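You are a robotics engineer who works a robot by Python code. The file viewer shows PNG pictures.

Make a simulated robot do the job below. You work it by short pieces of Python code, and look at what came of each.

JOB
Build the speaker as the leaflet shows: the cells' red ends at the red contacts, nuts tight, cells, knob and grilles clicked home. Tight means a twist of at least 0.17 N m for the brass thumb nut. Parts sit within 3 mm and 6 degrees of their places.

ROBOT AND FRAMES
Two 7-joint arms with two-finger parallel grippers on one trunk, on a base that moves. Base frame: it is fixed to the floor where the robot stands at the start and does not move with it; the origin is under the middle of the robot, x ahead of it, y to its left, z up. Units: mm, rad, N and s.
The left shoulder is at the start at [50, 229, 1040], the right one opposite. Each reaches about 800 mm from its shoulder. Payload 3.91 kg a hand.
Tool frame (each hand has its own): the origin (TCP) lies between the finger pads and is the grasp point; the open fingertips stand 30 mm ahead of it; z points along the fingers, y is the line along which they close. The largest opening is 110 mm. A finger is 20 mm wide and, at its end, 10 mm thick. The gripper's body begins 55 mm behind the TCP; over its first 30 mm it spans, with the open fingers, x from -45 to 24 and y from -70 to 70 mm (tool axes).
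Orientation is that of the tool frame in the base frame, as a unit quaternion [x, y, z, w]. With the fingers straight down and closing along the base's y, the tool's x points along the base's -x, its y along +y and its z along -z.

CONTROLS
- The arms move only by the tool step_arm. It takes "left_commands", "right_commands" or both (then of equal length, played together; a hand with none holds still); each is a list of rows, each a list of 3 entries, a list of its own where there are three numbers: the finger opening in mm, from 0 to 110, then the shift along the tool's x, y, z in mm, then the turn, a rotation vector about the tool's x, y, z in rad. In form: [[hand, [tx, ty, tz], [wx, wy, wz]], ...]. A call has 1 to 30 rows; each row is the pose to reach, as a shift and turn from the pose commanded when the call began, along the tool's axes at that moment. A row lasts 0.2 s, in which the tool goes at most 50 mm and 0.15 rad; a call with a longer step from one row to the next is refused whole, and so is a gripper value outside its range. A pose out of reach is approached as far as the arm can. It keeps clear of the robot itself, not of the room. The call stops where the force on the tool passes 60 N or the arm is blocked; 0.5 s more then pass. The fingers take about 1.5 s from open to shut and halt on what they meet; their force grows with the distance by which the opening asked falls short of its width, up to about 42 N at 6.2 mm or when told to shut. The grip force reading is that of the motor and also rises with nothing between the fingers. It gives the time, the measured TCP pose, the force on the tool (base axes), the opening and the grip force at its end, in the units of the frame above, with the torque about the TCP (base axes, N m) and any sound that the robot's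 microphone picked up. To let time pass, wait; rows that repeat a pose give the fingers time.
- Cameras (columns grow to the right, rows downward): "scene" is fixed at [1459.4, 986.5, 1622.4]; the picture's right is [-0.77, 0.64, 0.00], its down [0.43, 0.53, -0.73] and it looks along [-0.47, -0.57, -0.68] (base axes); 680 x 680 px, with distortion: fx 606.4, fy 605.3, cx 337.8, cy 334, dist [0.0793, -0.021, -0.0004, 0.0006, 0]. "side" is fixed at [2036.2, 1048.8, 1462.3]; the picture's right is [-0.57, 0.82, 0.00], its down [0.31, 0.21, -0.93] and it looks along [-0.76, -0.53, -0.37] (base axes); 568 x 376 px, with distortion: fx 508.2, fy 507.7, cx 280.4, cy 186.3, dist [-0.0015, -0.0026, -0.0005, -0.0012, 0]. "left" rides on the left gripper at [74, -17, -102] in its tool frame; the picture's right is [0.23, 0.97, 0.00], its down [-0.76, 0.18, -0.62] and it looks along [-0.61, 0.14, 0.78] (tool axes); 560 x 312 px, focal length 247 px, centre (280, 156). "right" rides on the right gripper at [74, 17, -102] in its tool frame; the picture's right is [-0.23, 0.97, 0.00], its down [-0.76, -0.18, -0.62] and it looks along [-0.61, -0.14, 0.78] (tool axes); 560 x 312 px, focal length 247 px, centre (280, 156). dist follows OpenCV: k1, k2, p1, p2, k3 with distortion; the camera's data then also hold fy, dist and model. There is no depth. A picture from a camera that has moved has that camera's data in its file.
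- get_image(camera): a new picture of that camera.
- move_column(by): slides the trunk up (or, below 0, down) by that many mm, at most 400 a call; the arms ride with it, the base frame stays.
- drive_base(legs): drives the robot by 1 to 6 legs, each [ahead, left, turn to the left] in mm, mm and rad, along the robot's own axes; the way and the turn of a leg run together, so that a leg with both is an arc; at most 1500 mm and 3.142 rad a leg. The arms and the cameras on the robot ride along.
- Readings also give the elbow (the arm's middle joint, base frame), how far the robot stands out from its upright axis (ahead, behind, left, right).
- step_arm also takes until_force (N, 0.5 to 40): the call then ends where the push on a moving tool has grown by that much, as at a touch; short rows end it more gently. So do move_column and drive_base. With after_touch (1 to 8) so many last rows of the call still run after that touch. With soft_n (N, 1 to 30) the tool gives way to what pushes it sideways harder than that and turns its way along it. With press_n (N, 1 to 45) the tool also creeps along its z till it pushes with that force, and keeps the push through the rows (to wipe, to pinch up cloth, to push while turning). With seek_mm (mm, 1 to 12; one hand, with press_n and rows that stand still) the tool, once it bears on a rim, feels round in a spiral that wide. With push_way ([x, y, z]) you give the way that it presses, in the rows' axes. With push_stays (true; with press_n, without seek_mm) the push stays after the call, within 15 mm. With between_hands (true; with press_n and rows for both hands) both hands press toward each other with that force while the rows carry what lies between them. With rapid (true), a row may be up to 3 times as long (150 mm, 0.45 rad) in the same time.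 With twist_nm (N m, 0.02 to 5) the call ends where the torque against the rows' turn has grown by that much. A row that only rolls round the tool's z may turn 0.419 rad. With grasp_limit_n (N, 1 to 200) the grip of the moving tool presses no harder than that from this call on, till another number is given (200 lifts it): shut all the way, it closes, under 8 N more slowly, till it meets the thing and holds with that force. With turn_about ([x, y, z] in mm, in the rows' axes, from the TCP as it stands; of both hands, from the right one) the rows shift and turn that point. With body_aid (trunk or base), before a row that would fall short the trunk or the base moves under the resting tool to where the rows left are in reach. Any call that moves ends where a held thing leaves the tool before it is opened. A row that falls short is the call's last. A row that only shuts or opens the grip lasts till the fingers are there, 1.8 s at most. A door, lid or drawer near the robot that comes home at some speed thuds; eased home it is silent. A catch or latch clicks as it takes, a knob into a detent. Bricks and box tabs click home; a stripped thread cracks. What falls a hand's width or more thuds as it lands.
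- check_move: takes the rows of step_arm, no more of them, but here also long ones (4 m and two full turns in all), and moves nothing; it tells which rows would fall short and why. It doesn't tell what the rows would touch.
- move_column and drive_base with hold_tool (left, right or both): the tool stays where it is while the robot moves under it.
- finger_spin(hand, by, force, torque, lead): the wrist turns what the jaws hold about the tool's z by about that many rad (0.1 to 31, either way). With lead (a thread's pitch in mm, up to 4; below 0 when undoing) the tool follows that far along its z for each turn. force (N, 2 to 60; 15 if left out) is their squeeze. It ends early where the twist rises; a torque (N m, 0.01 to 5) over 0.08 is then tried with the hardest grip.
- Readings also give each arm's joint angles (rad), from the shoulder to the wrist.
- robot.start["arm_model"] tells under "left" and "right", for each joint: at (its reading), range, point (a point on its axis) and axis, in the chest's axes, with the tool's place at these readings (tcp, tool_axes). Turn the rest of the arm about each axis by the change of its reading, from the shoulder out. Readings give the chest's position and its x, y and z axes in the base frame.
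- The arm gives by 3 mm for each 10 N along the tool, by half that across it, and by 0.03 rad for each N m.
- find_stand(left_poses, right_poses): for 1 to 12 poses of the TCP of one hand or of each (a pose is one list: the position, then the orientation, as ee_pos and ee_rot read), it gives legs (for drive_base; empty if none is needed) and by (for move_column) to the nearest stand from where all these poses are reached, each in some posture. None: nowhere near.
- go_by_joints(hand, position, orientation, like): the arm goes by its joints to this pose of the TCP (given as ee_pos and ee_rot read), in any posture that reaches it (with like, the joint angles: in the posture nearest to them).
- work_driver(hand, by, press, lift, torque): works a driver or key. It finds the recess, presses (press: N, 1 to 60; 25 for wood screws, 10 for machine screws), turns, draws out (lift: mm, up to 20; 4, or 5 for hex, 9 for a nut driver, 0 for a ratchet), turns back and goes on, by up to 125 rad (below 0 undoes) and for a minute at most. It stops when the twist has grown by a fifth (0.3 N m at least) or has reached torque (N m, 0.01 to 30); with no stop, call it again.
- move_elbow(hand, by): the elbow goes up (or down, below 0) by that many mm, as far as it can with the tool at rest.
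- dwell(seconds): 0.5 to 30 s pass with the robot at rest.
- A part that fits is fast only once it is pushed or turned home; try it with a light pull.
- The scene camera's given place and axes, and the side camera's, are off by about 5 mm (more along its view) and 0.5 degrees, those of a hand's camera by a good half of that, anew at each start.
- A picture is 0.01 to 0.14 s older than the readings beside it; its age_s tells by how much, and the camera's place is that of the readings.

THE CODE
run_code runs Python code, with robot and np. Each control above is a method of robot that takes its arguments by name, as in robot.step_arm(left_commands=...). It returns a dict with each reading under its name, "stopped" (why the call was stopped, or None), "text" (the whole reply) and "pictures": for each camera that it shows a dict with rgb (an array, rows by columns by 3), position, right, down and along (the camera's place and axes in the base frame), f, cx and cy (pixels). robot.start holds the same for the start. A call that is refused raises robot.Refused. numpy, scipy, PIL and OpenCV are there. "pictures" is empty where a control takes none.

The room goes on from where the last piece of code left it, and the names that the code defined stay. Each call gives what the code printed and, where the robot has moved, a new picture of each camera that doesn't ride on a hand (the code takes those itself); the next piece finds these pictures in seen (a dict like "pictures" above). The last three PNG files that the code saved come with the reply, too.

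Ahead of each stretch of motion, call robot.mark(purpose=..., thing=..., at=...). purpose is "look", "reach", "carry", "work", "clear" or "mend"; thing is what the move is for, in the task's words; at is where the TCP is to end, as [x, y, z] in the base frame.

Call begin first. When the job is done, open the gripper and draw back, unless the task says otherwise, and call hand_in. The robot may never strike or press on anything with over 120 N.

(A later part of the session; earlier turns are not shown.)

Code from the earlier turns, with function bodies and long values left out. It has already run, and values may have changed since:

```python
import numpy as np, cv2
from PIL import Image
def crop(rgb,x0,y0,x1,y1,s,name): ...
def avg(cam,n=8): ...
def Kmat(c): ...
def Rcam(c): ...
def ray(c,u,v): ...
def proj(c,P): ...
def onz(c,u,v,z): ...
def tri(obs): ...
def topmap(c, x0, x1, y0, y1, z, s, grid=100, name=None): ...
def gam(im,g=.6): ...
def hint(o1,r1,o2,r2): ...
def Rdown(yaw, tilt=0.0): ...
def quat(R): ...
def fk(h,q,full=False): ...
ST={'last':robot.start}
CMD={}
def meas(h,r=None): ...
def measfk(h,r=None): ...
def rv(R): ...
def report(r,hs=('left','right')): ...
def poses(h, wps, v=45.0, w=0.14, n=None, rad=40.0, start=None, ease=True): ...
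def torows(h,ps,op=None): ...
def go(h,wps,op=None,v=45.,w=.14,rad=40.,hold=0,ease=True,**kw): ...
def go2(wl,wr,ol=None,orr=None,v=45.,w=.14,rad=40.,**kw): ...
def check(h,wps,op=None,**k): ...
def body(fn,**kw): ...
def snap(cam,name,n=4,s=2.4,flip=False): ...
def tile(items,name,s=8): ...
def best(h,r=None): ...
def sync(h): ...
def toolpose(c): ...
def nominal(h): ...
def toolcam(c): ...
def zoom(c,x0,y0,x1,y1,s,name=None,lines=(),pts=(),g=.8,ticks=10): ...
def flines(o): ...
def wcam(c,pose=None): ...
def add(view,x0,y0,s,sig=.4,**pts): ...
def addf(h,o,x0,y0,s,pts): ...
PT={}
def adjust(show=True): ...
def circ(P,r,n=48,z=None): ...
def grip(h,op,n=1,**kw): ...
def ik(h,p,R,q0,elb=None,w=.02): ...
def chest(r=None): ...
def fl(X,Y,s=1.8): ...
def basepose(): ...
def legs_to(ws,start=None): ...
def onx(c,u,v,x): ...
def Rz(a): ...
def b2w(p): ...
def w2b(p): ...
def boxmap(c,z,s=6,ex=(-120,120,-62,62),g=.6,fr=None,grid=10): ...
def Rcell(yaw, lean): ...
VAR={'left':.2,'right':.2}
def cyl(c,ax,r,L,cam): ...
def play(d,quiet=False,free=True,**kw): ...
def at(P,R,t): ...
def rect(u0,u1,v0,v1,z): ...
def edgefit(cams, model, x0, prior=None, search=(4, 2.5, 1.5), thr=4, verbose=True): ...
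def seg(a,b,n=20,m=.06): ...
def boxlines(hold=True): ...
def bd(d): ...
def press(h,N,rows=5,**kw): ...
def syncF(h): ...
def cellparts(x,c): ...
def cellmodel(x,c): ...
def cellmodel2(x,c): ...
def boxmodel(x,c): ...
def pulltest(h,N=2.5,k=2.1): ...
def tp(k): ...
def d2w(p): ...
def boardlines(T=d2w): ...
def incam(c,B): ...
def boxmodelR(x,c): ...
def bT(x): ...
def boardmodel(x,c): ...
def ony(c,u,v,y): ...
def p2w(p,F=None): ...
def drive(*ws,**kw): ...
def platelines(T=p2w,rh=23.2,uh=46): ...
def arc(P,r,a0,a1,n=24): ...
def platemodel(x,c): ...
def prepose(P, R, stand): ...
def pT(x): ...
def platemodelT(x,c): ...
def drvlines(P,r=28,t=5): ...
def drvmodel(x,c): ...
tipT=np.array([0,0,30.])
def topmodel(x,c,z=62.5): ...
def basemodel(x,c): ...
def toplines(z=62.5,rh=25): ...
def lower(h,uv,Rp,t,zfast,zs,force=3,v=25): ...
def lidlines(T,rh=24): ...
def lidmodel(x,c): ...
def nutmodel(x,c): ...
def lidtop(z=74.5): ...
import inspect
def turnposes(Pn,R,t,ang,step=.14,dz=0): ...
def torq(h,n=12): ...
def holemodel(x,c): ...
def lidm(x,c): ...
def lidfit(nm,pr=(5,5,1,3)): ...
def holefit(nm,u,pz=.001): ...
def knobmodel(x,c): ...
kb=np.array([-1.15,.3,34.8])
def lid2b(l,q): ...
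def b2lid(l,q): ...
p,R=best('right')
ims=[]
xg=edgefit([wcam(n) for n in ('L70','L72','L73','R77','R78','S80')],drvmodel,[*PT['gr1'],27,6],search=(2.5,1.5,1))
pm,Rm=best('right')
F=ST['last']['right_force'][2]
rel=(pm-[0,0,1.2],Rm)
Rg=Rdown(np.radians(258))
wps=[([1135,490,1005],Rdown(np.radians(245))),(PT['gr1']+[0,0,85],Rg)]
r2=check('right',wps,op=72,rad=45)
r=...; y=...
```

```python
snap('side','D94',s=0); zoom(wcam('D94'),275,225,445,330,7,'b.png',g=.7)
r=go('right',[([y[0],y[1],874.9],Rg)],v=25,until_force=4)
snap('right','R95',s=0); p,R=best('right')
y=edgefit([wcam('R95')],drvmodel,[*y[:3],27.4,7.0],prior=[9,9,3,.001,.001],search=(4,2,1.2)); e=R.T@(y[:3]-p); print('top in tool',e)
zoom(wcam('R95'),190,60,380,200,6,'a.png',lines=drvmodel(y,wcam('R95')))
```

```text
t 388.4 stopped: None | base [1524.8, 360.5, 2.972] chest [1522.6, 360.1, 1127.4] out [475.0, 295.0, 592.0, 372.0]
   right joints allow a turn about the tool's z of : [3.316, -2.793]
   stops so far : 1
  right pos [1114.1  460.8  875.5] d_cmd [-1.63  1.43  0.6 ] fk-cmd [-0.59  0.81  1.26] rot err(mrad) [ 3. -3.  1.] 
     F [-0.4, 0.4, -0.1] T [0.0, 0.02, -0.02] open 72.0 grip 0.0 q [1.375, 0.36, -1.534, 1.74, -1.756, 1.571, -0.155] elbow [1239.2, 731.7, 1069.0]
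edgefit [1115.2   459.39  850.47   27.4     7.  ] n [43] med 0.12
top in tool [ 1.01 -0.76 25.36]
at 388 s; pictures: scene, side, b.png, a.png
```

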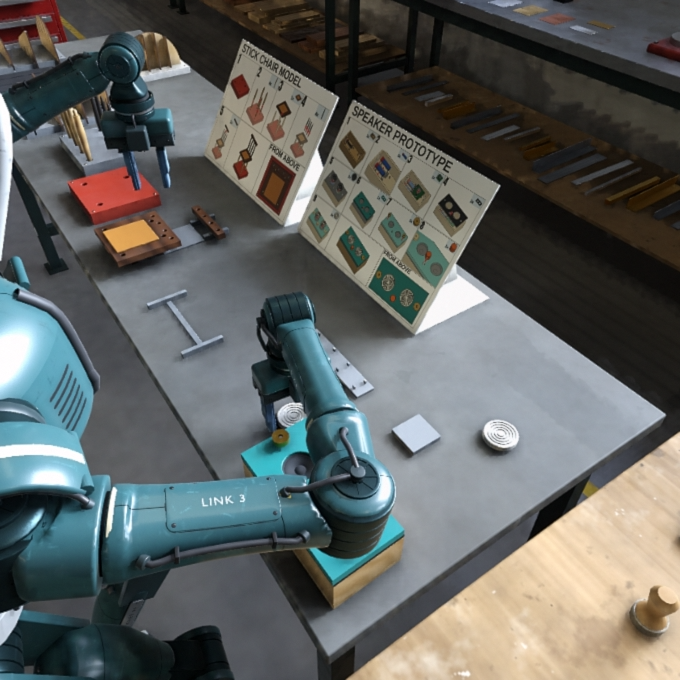

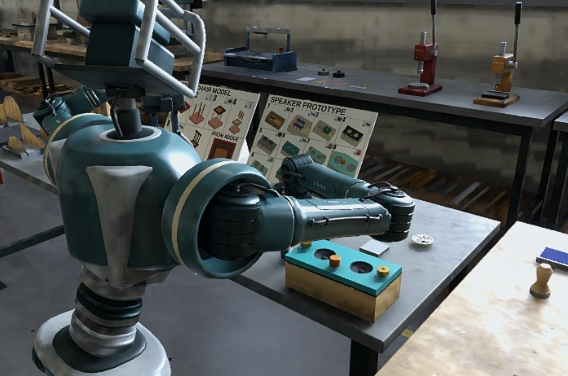

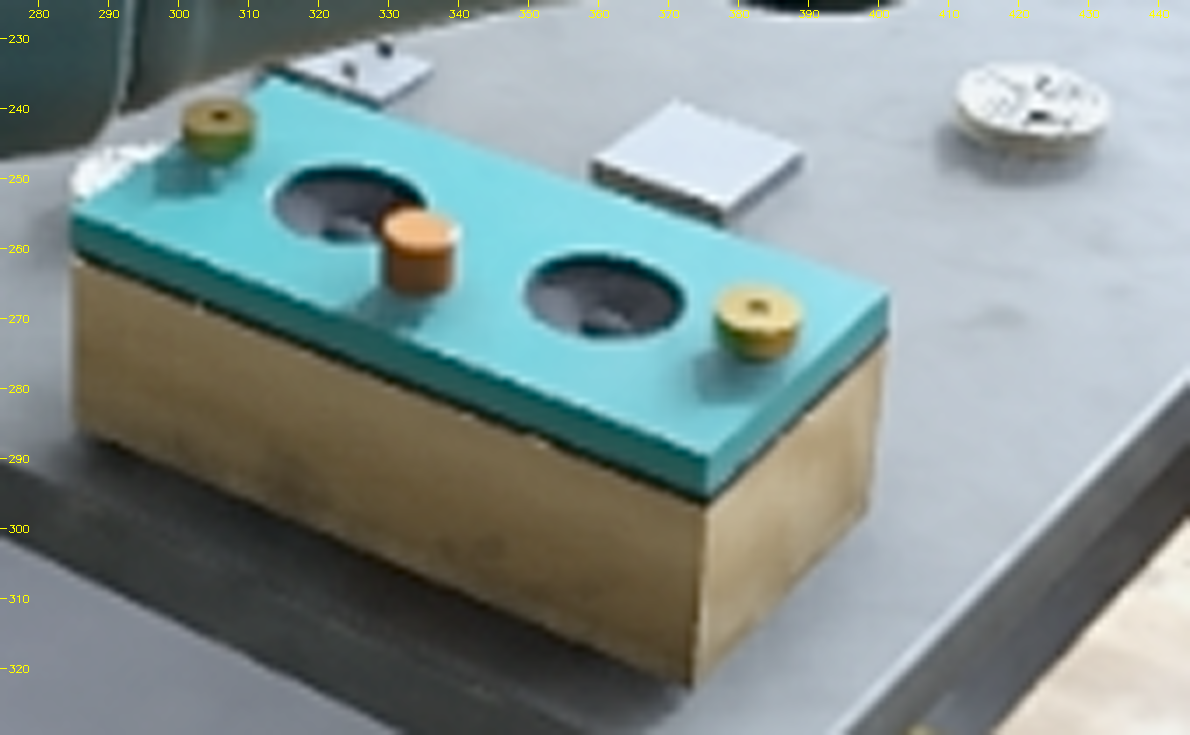

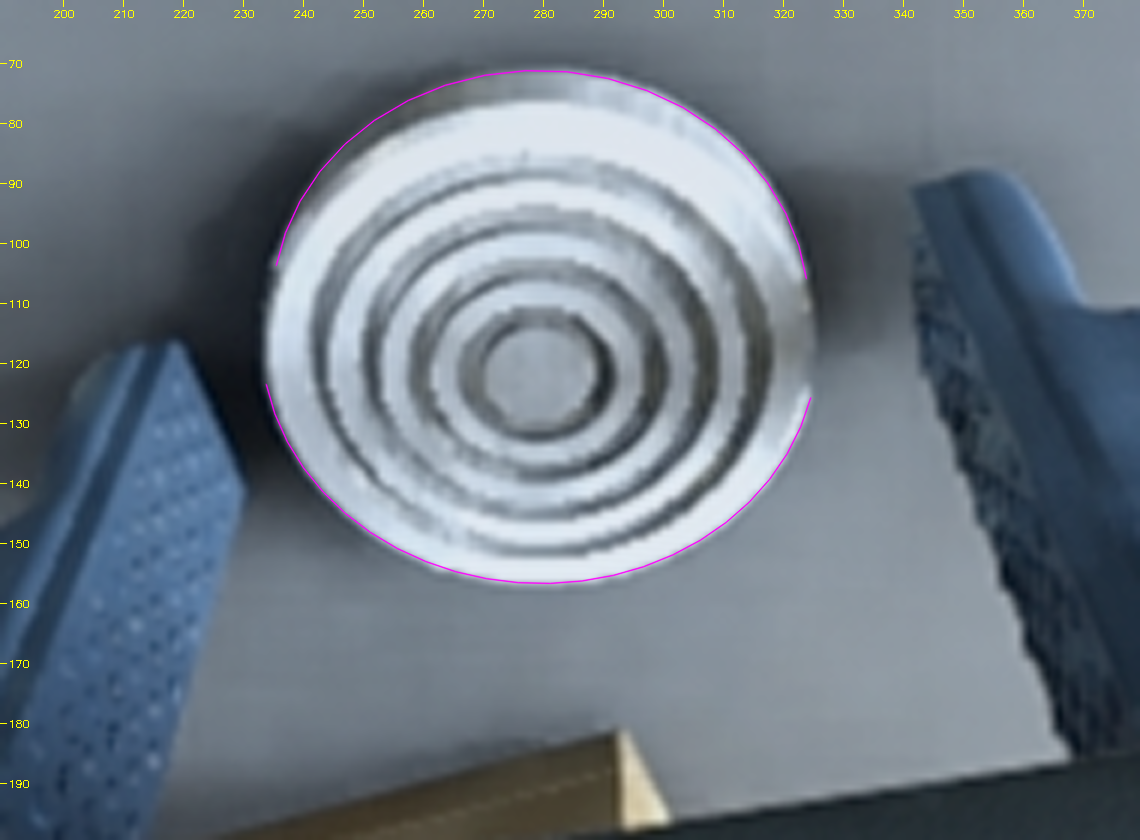

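```python
p0,R0=CMD['right']; g=(p0+R0@[.9,-.7,1.2],R0)
r=play({'right':([g,g],[72,0])},grasp_limit_n=30)
snap('right','R96',s=0); p,R=best('right')
y=edgefit([wcam('R96')],drvmodel,[*y[:3],27.4,7.0],prior=[9,9,.3,.001,.001],search=(3,2,1.2)); e=R.T@(y[:3]-p); print('top in tool',e)
zoom(wcam('R96'),190,60,380,200,6,'a.png',lines=drvmodel(y,wcam('R96')))
if 50<r['right_opening']<57:
    gtop=e.copy(); gb=R.T@(y[:3]-[0,0,10.8]-p); Rg1=R.copy()
    over=at(b2w([-45.3,-.8,90]),Rg1,gb)
    wps=[(p+[-2,-3,108],Rg1),(over[0]+[0,0,20],None),over]
    print([ (w2b(a[0]+a[1]@gb)).round().tolist() for a in poses('right',wps,v=35,rad=25)])
    r2=check('right',wps,v=35,rad=25)
    if 'every row' in r2['text']:
        robot.mark(purpose='carry',thing='near grille',at=[float(a) for a in at(b2w([-45,0,74]),Rg1,gb)[0]])
        r=go('right',wps,v=35,rad=25)
        snap('right','R97',s=0); p,R=best('right')
        y=edgefit([wcam('R97')],drvmodel,[*(p+R@gtop),27.4,7.0],prior=[9,9,.3,.001,.001],search=(3,2,1.2)); print('top in tool',R.T@(y[:3]-p), w2b(p+R@gb))
        l1=lidfit('R97')
        zoom(wcam('R97'),0,0,560,312,2.4,'b.png',lines=lidm(l1,wcam('R97'))+drvmodel(y,wcam('R97')),ticks=20)
```

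```text
t 389.9 stopped: None | base [1524.8, 360.5, 2.972] chest [1522.6, 360.1, 1127.4] out [473.0, 295.0, 592.0, 372.0]
   right joints allow a turn about the tool's z of : [3.316, -2.793]
   stops so far : 1
  right pos [1116.2  458.7  873.8] d_cmd [ 0.65 -0.33 -0.47] fk-cmd [ 1.42 -0.42  0.46] rot err(mrad) [ 1. -2.  1.] 
     F [0.6, 0.1, -0.2] T [0.0, -0.02, -0.04] open 51.6 grip 25.4 q [1.372, 0.358, -1.536, 1.744, -1.758, 1.569, -0.15] elbow [1240.6, 733.8, 1070.5]
edgefit [1116.47  458.35  850.42   27.4     7.  ] n [42] med 0.13
top in tool [ 0.36  0.1  23.85]
[[-171.0, 67.0, 15.0], [-172.0, 68.0, 48.0], [-173.0, 68.0, 80.0], [-166.0, 64.0, 103.0], [-141.0, 51.0, 108.0], [-113.0, 36.0, 109.0], [-84.0, 20.0, 109.0], [-57.0, 5.0, 109.0], [-45.0, -1.0, 101.0], [-45.0, -1.0, 90.0]]
check 10 rows: every row is in reach
t 392.4 stopped: None | base [1524.8, 360.5, 2.972] chest [1522.6, 360.0, 1127.4] out [433.0, 295.0, 592.0, 507.0]
   right joints allow a turn about the tool's z of : [3.142, -2.793]
   stops so far : 1
  right pos [1194.5  578.2  964.8] d_cmd [ 2.83 -1.44 -0.15] fk-cmd [ 2.39 -0.69  0.21] rot err(mrad) [-0. -2.  0.] 
     F [0.5, 0.9, 0.3] T [0.0, -0.02, 0.01] open 51.6 grip 25.4 q [1.464, 0.824, -1.351, 2.169, -1.548, 1.73, -0.194] elbow [1328.4, 843.0, 1107.7]
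edgefit [1194.04  578.26  941.13   27.4     7.  ] n [40] med 0.17
top in tool [ 0.4   0.27 23.85] [-46.22  -3.52  90.03]
edgefit [ -1.08  -1.91  -0.38  76.85 109.4   55.3   24.55   0.    -0.  ] n [76] med 0.21
at 392 s; pictures: scene, side, a.png, b.png
```

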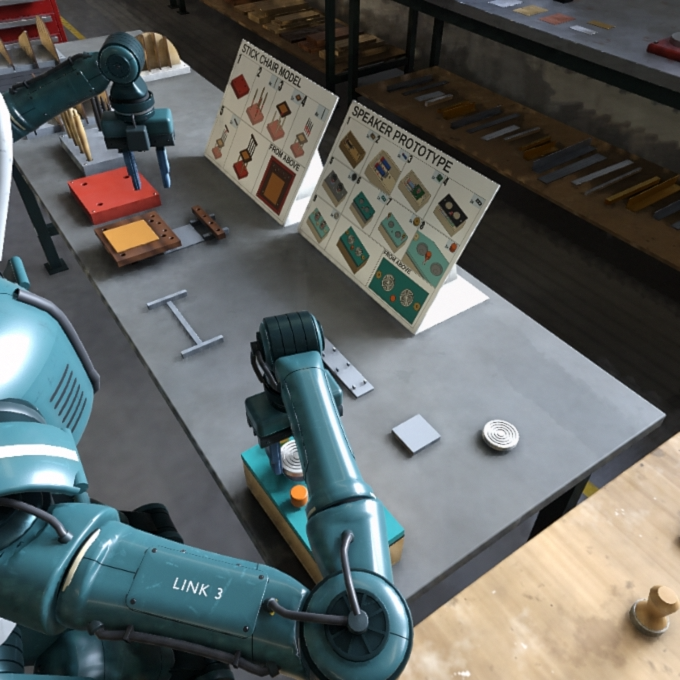

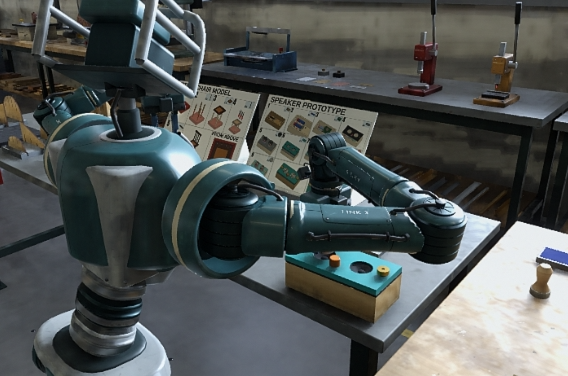

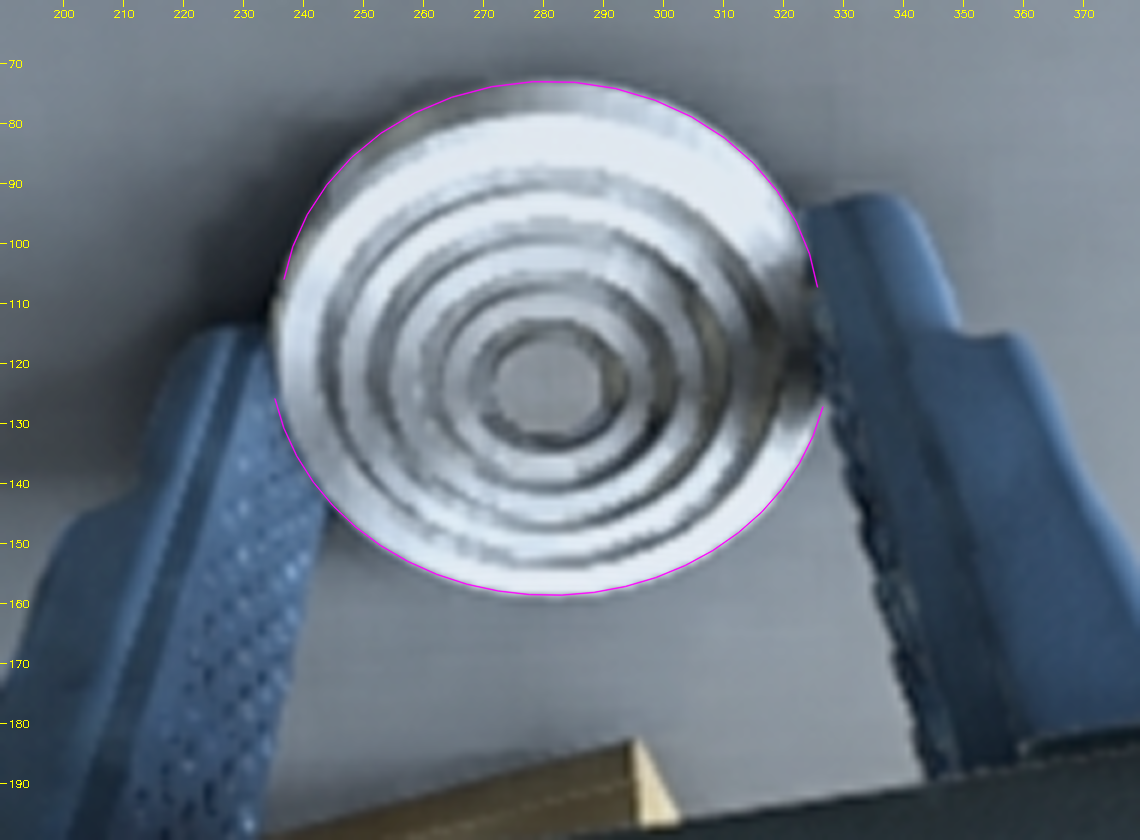

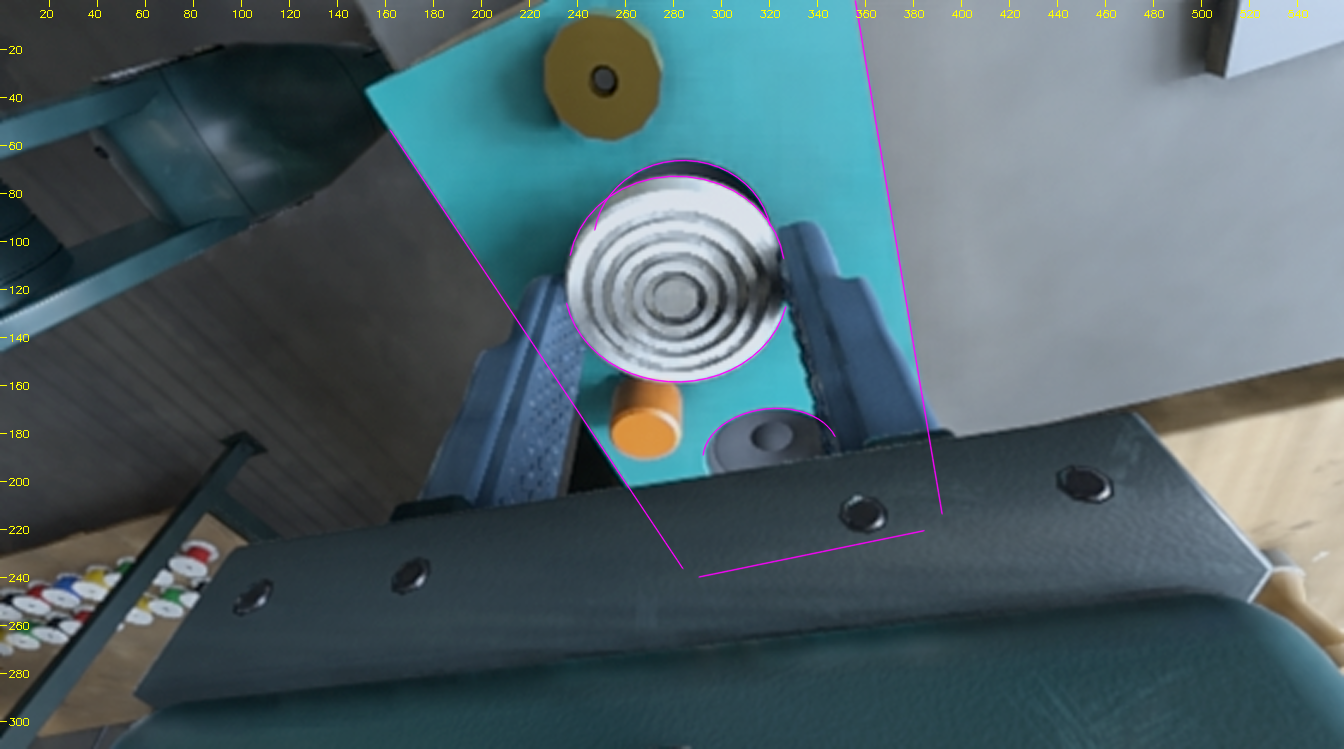

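```python
gb=gb+[0,.1,0]
e=w2b(p+R@gb); tg=lid2b(l1,[-45,0,0]); d=tg-e; d[2]=0; print(tg,d)
p0,R0=CMD['right']
r=play({'right':([(p0+bd(d)+[0,0,z-e[2]],R0) for z in (86,82,79.5,78,76.5,75,73.5,72,70.5)],None)},until_force=4)
p,R=best('right'); snap('right','R98',s=0); l2=lidfit('R98'); print(w2b(p+R@gb),lid2b(l2,[-45,0,0]))
y=edgefit([wcam('R98')],drvmodel,[*(p+R@gtop),27.4,7.0],prior=[9,9,.3,.001,.001],search=(3,2,1.2)); print('top in tool',R.T@(y[:3]-p))
zoom(wcam('R98'),190,30,380,200,6,'a.png')
```

```text
[-46.08  -1.74  76.85] [0.12 1.68 0.  ]
t 394.6 stopped: stopped in row 9 (right hand): the force on the tool changed by as much as was asked; the commanded pose now lies on the row's line, as far along as the tool got | base [1524.8, 360.5, 2.972] chest [1522.6, 360.2, 1127.3] out [433.0, 295.0, 591.0, 507.0]
   right joints allow a turn about the tool's z of : [3.142, -2.793]
   heard : snap
   stops so far : 1
   stopped in row 9 (right hand) : the force on the tool changed by as much as was asked; the commanded pose now lies on the row's line, as far along as the tool got
  right pos [1191.5  579.   948.9] d_cmd [ 0.83 -0.59  3.47] fk-cmd [ 1.09 -0.44  3.44] rot err(mrad) [-0. -1.  0.] 
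     F [1.7, -0.4, -3.7] T [0.03, -0.02, 0.02] open 51.6 grip 24.9 q [1.431, 0.824, -1.372, 2.164, -1.593, 1.705, -0.204] elbow [1329.0, 846.6, 1099.9]
edgefit [ -0.66  -1.45  -0.26  76.84 109.4   55.3   24.55   0.     0.  ] n [64] med 0.1
[-45.87  -0.74  73.93] [-45.66  -1.33  76.84]
edgefit [1191.54  578.82  924.98   27.4     7.  ] n [40] med 0.18
top in tool [ 0.31  0.13 23.9 ]
at 395 s; pictures: scene, side, a.png
```

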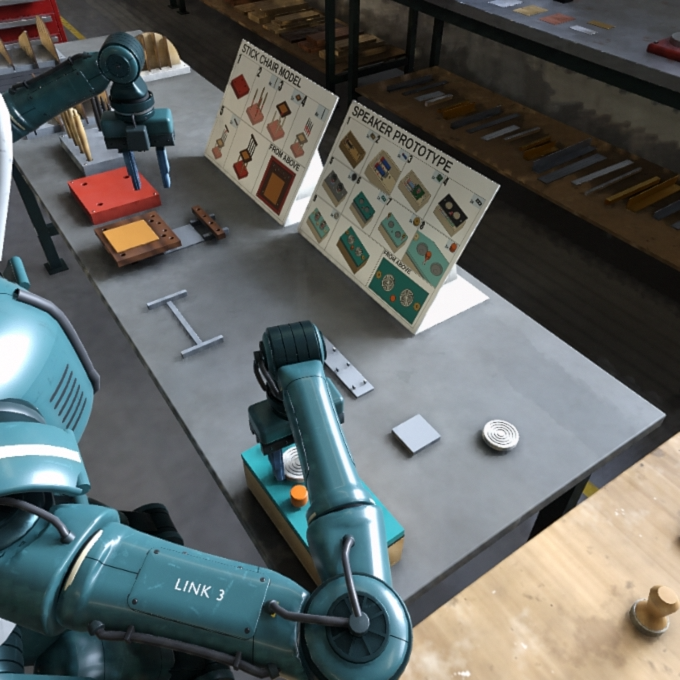

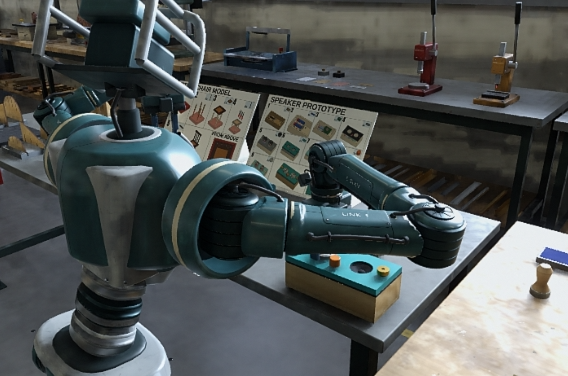

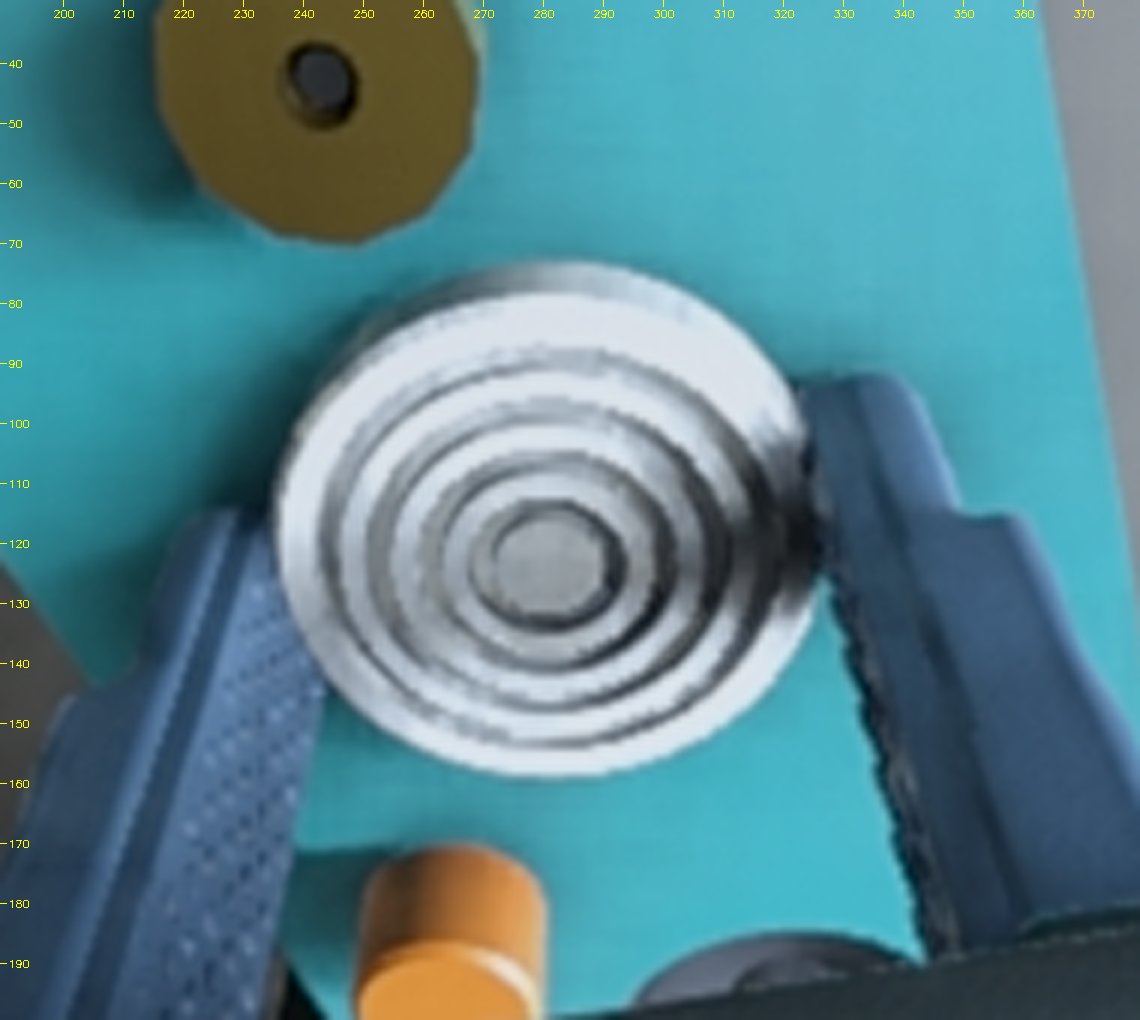

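```python
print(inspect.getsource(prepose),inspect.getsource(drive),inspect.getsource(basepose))
snap('scene','S98',s=0)
y2=edgefit([wcam('S98'),wcam('D94')],drvmodel,[*PT['gr2'],27.4,7],prior=[9,9,.01,.1,.1],search=(2,1.2)); print(y2[:3]-PT['gr2'])
b=basepose(); print(b)
stand=(b[0]+55*np.cos(b[2]),b[1]+55*np.sin(b[2]),b[2]); print(stand)
Rg2=Rdown(np.radians(268))
pre=prepose(PT['gr2']+[0,0,85],Rg2,stand); low=prepose(PT['gr2']+[0,0,22],Rg2,stand)
hi=prepose(b2w([45,-1,145]),Rg2,stand); pl_=prepose(b2w([45,-1,105]),Rg2,stand)
wps=[(p+[0,0,40],None),(p+[-100,40,45],None),pre,low,pre,hi,pl_]
r2=check('right',wps,rad=1)
```

```text
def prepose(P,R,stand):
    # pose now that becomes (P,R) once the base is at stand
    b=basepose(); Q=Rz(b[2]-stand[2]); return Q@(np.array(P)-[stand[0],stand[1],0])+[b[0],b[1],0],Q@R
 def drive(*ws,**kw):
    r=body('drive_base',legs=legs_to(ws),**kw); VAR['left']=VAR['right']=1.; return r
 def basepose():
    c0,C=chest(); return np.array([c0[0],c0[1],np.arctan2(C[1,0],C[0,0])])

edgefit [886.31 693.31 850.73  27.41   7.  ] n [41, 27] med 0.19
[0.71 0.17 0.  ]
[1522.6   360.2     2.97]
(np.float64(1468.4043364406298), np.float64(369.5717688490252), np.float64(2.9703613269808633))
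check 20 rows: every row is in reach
at 395 s; pictures: scene, side
```

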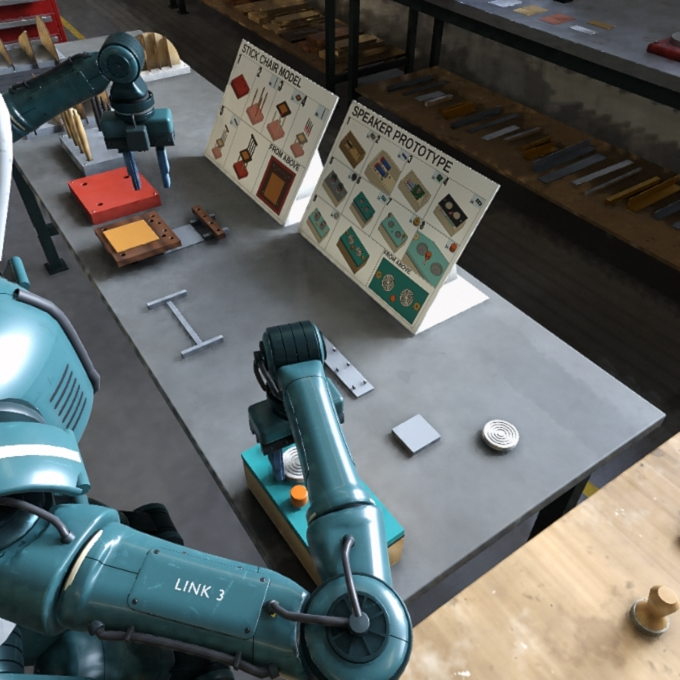

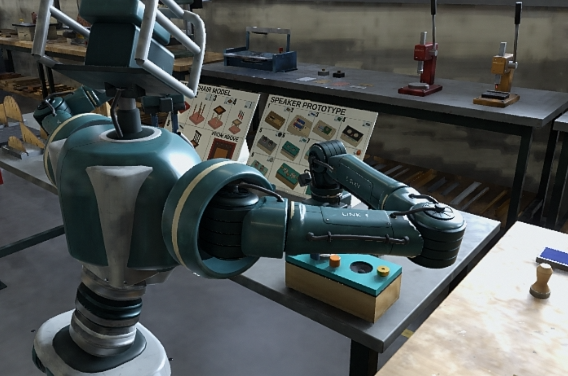

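```python
PT['gr2']=y2[:3].copy()
syncF('right'); pm,Rm=CMD['right']
robot.mark(purpose='clear',thing='near grille',at=[float(a) for a in pm+[0,0,30]])
r=play({'right':([CMD['right']]+poses('right',[(pm+[0,0,30],None)],v=25),70)})
if not r['stopped']:
    snap('right','R99',s=2.4)
    robot.mark(purpose='reach',thing='far grille',at=[float(a) for a in PT['gr2']+[0,0,24]])
    pre=prepose(PT['gr2']+[0,0,85],Rg2,stand)
    r=go('right',[(pm+[-110,45,42],None),pre],rad=60)
    if not r['stopped']:
        r=body('drive_base',legs=[[55,0,0]]); VAR['left']=VAR['right']=1.
        snap('right','R100',s=2.4); snap('scene','S100',s=0)
        y=edgefit([wcam('R100')],drvmodel,[*PT['gr2'],27.4,7],prior=[19,19,.01,.1,.1],search=(7,4,2,1.2))
        u,v=proj(wcam('R100'),y[:3])[0].astype(int)
        zoom(wcam('R100'),u-50,v-45,u+50,v+45,9,'a.png',lines=drvmodel(y,wcam('R100')))
```

```text
t 396.8 stopped: None | base [1524.8, 360.5, 2.972] chest [1522.7, 360.0, 1127.4] out [433.0, 295.0, 592.0, 506.0]
   right joints allow a turn about the tool's z of : [3.142, -2.793]
   stops so far : 1
  right pos [1191.9  580.9  978.8] d_cmd [ 0.61  1.74 -1.79] fk-cmd [ 0.7   0.7  -1.56] rot err(mrad) [-1.  4. -1.] 
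     F [0.1, 0.6, -0.5] T [0.03, 0.03, -0.01] open 70.0 grip 0.1 q [1.485, 0.819, -1.325, 2.157, -1.517, 1.756, -0.195] elbow [1325.8, 843.8, 1111.6]
t 399.0 stopped: None | base [1524.8, 360.5, 2.972] chest [1522.8, 360.2, 1127.4] out [687.0, 295.0, 591.0, 386.0]
   right joints allow a turn about the tool's z of : [4.363, -1.571]
   stops so far : 1
  right pos [941.  685.  936.7] d_cmd [0.4  1.26 0.97] fk-cmd [0.91 0.69 1.19] rot err(mrad) [ 1. -1.  1.] 
     F [0.4, 0.1, 0.2] T [0.01, -0.04, 0.01] open 70.0 grip 0.0 q [1.506, 0.367, -1.401, 0.789, -1.719, 1.635, -1.297] elbow [1234.6, 736.9, 1111.8]
t 400.2 stopped: None | base [1471.8, 370.5, 2.972] chest [1469.5, 370.1, 1127.3] out [687.0, 295.0, 592.0, 386.0]
   stops so far : 1
  left pos [1027.9    8.9 1079.1] d_cmd [-0.86  0.13 -0.29] fk-cmd [ 0.86 -0.13  0.29] rot err(mrad) [-0.  0.  1.] 
     F [0.5, -0.5, 0.2] T [-0.01, -0.05, 0.03] open 40.3 grip 0.1 q [1.728, 1.405, -1.281, 1.819, 1.717, -1.995, -1.48] elbow [1263.8, -134.7, 1143.1]
  right pos [888.2 694.1 936.5] d_cmd [ 0.01  0.19 -0.05] fk-cmd [-0.01 -0.19  0.05] rot err(mrad) [ 1. -1.  1.] 
     F [0.1, 0.4, -0.5] T [-0.03, -0.03, 0.01] open 70.0 grip 0.1 q [1.506, 0.367, -1.401, 0.791, -1.719, 1.634, -1.295] elbow [1184.0, 745.6, 1109.6]
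edgefit [888.1  693.58 850.73  27.25   7.  ] n [36] med 0.13
at 400 s; pictures: scene, side, R99.png, R100.png, a.png
```

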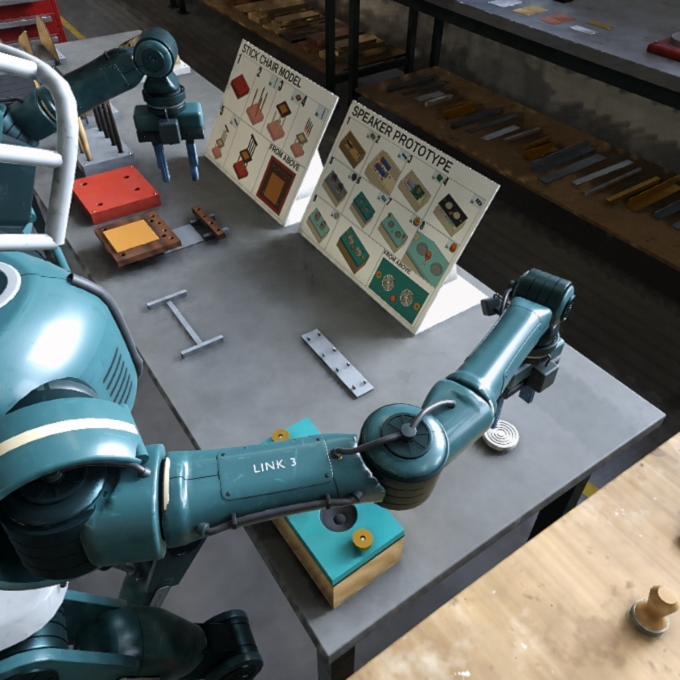

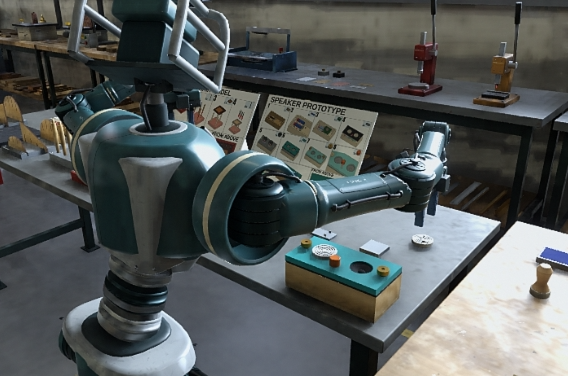

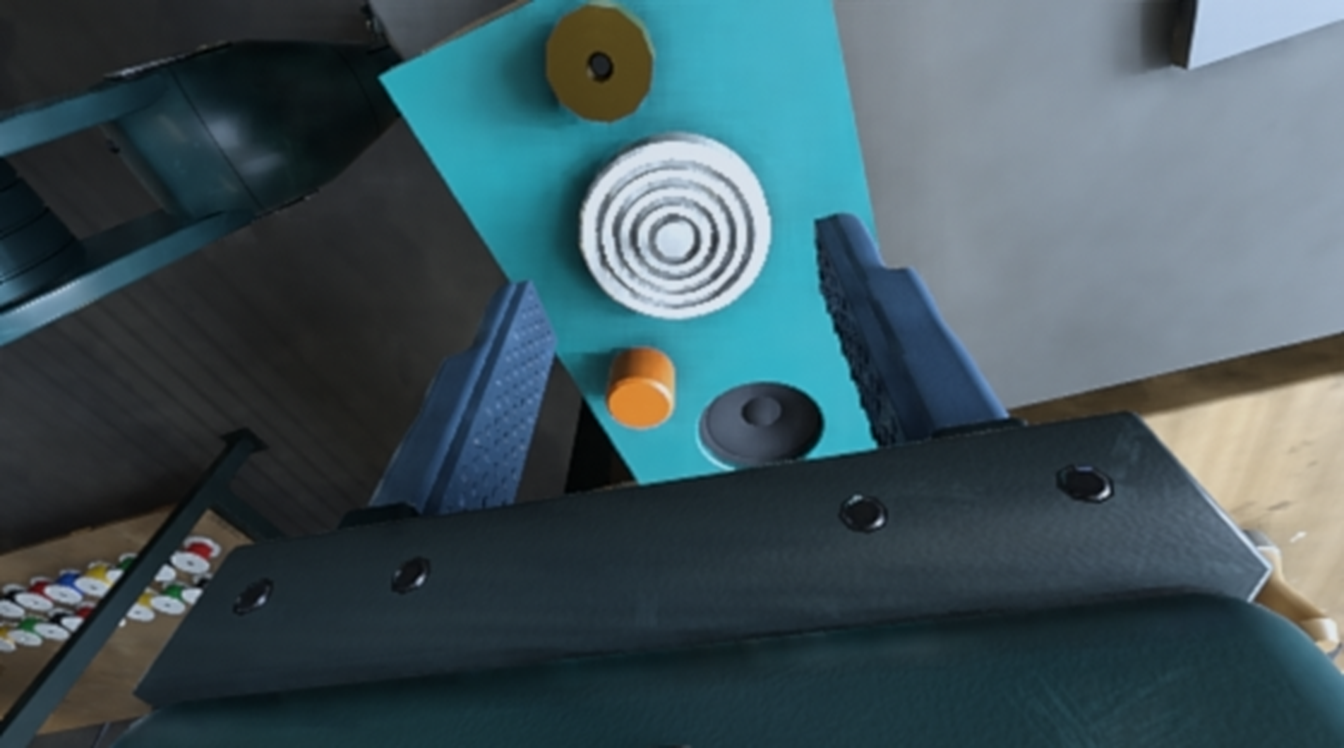

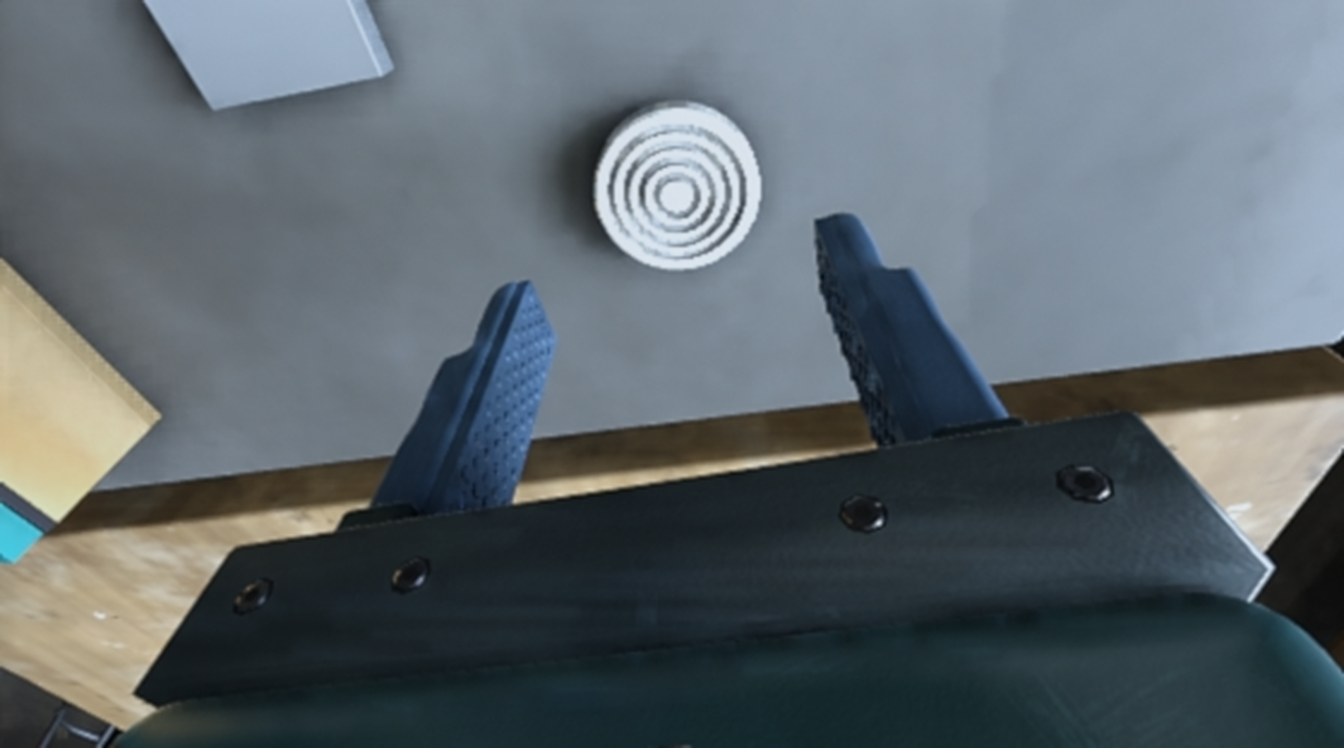

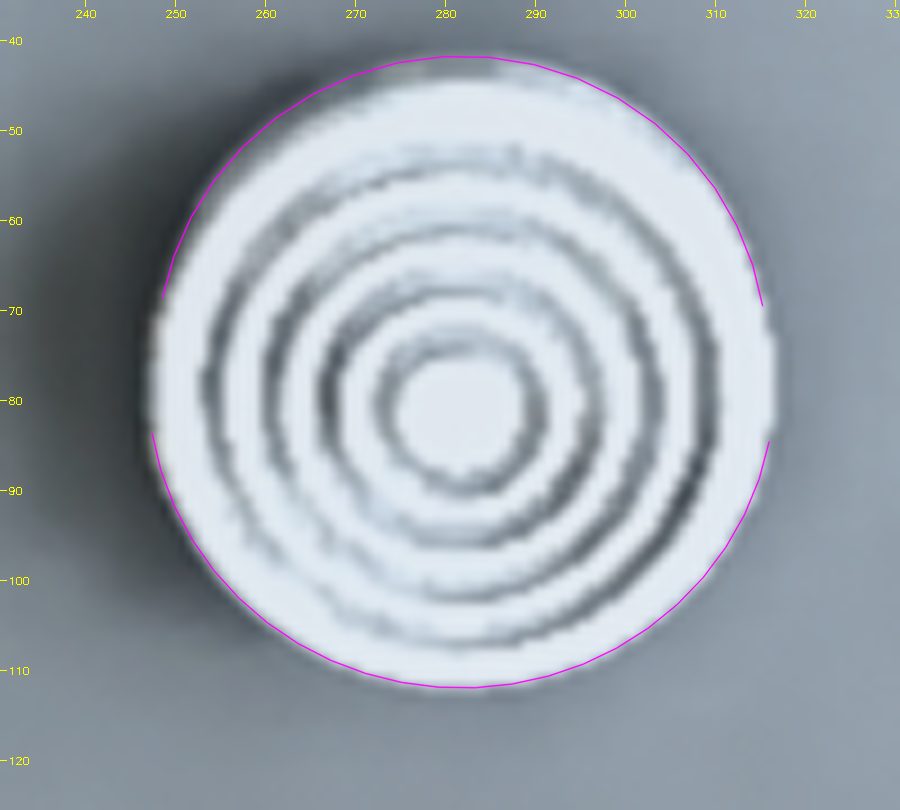

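```python
r=go('right',[([y[0],y[1],874.6],Rg2)],v=25)
snap('right','R101',s=0); p,R=best('right')
y=edgefit([wcam('R101')],drvmodel,[*y[:3],27.4,7.0],prior=[9,9,3,.001,.001],search=(4,2,1.2)); e=R.T@(y[:3]-p); print('top in tool',e)
d=e-[0,0,24.2]
if not r['stopped'] and np.abs(d).max()<3:
    p0,R0=CMD['right']; g=(p0+R0@d,R0)
    r=play({'right':([g,g],[70,0])},grasp_limit_n=30) if np.abs(d).max()>.6 else grip('right',0,grasp_limit_n=30)
    snap('right','R102',s=0); p,R=best('right')
    y=edgefit([wcam('R102')],drvmodel,[*y[:3],27.4,7.0],prior=[9,9,.3,.001,.001],search=(3,2,1.2)); e=R.T@(y[:3]-p); print('top in tool',e)
    zoom(wcam('R102'),190,60,380,200,6,'a.png',lines=drvmodel(y,wcam('R102')))
    if 50<r['right_opening']<57:
        gtop=e.copy(); gb=R.T@(y[:3]-[0,0,10.8]-p); Rg1=R.copy()
        over=at(b2w([44.5,-1.5,90]),Rg1,gb)
        wps=[(p+[10,0,85],Rg1),(over[0]+[-10,0,30],None),over]
        print([ (w2b(a[0]+a[1]@gb)).round().tolist() for a in poses('right',wps,v=42,rad=40)])
        r2=check('right',wps,v=42,rad=40)
        if 'every row' in r2['text']:
            robot.mark(purpose='carry',thing='far grille',at=[float(a) for a in at(b2w([44.5,-1.5,74]),Rg1,gb)[0]])
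            r=go('right',wps,v=42,rad=40)
            snap('right','R103',s=0); p,R=best('right')
            y=edgefit([wcam('R103')],drvmodel,[*(p+R@gtop),27.4,7.0],prior=[9,9,.3,.001,.001],search=(3,2,1.2)); print('top in tool',R.T@(y[:3]-p), w2b(p+R@gb))
            def lidm2(x,c):
                u0,v0,yw,z,a,b,rh=x; cp=w2b(np.array(c['position']))
                T=lambda l:b2w(np.array(l,float)@Rz(yw/100).T+[u0,v0,z])
                s=np.linspace(-.3,.92,30)[:,None]; d=cp-[45,0,0]; an=np.degrees(np.arctan2(d[1],d[0]))
                return [T(s*[a,0,0]+[0,b,0]),T(s*[a,0,0]+[0,-b,0]),T(arc(np.array([45.,0,0]),rh,an-42,an+42,20))]
            l1=edgefit([wcam('R103')],lidm2,[-.6,-2,-.2,77,109.4,55.3,24.55],prior=[5,5,1,3,.001,.001,.001],search=(4,2.5,1.5,1))
            zoom(wcam('R103'),0,0,560,312,2.4,'b.png',lines=lidm2(l1,wcam('R103'))+drvmodel(y,wcam('R103')),ticks=20)
```

```text
t 401.4 stopped: None | base [1471.4, 370.5, 2.972] chest [1469.5, 370.1, 1127.4] out [688.0, 295.0, 592.0, 379.0]
   right joints allow a turn about the tool's z of : [4.363, -1.571]
   stops so far : 1
  right pos [885.9 693.  874.6] d_cmd [-2.2  -0.58  0.  ] fk-cmd [-0.72  0.21 -0.18] rot err(mrad) [ 3. -3.  1.] 
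     F [-0.3, 0.6, 0.4] T [0.03, 0.02, -0.03] open 70.0 grip 0.1 q [1.41, 0.347, -1.424, 0.747, -1.742, 1.524, -1.316] elbow [1183.6, 740.9, 1083.2]
edgefit [886.87 693.04 851.24  27.4    7.  ] n [43] med 0.17
top in tool [ 0.4  -0.19 23.27]
t 402.9 stopped: None | base [1471.4, 370.5, 2.972] chest [1469.5, 370.1, 1127.4] out [686.0, 295.0, 592.0, 382.0]
   right joints allow a turn about the tool's z of : [4.363, -1.571]
   stops so far : 1
  right pos [888.8 692.9 875.6] d_cmd [ 1.53 -0.14  0.13] fk-cmd [ 1.11 -0.32  0.3 ] rot err(mrad) [-3.  3. -0.] 
     F [-0.4, 0.6, 0.0] T [-0.06, 0.02, -0.01] open 51.7 grip 24.9 q [1.41, 0.356, -1.422, 0.766, -1.74, 1.524, -1.307] elbow [1182.3, 745.4, 1083.0]
edgefit [888.61 693.13 851.2   27.4    7.  ] n [39] med 0.12
top in tool [-0.36 -0.04 24.48]
[[50.0, 307.0, 19.0], [50.0, 301.0, 57.0], [50.0, 283.0, 82.0], [49.0, 248.0, 91.0], [48.0, 210.0, 96.0], [47.0, 171.0, 100.0], [46.0, 132.0, 105.0], [46.0, 93.0, 110.0], [45.0, 55.0, 114.0], [44.0, 18.0, 115.0], [44.0, 3.0, 102.0], [45.0, -1.0, 90.0]]
check 12 rows: every row is in reach
t 405.7 stopped: None | base [1471.4, 370.5, 2.972] chest [1469.6, 370.1, 1127.4] out [433.0, 295.0, 592.0, 574.0]
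   right joints allow a turn about the tool's z of : [3.491, -2.443]
   stops so far : 1
  right pos [1200.1  667.4  965.5] d_cmd [ 2.24 -1.2  -0.08] fk-cmd [ 2.59 -0.79 -0.76] rot err(mrad) [ 0. -0. -1.] 
     F [0.2, 0.4, -0.5] T [0.01, -0.01, -0.01] open 51.7 grip 24.7 q [1.395, 1.204, -1.265, 2.367, -1.515, 1.712, -0.555] elbow [1378.8, 903.3, 1112.0]
edgefit [1200.08  667.82  940.73   27.4     7.  ] n [39] med 0.19
top in tool [-0.25  0.15 24.43] [43.67 -3.95 89.58]
edgefit [  2.42  -2.1   -0.37  76.95 109.4   55.3   24.55] n [58] med 0.13
at 406 s; pictures: scene, side, a.png, b.png
```

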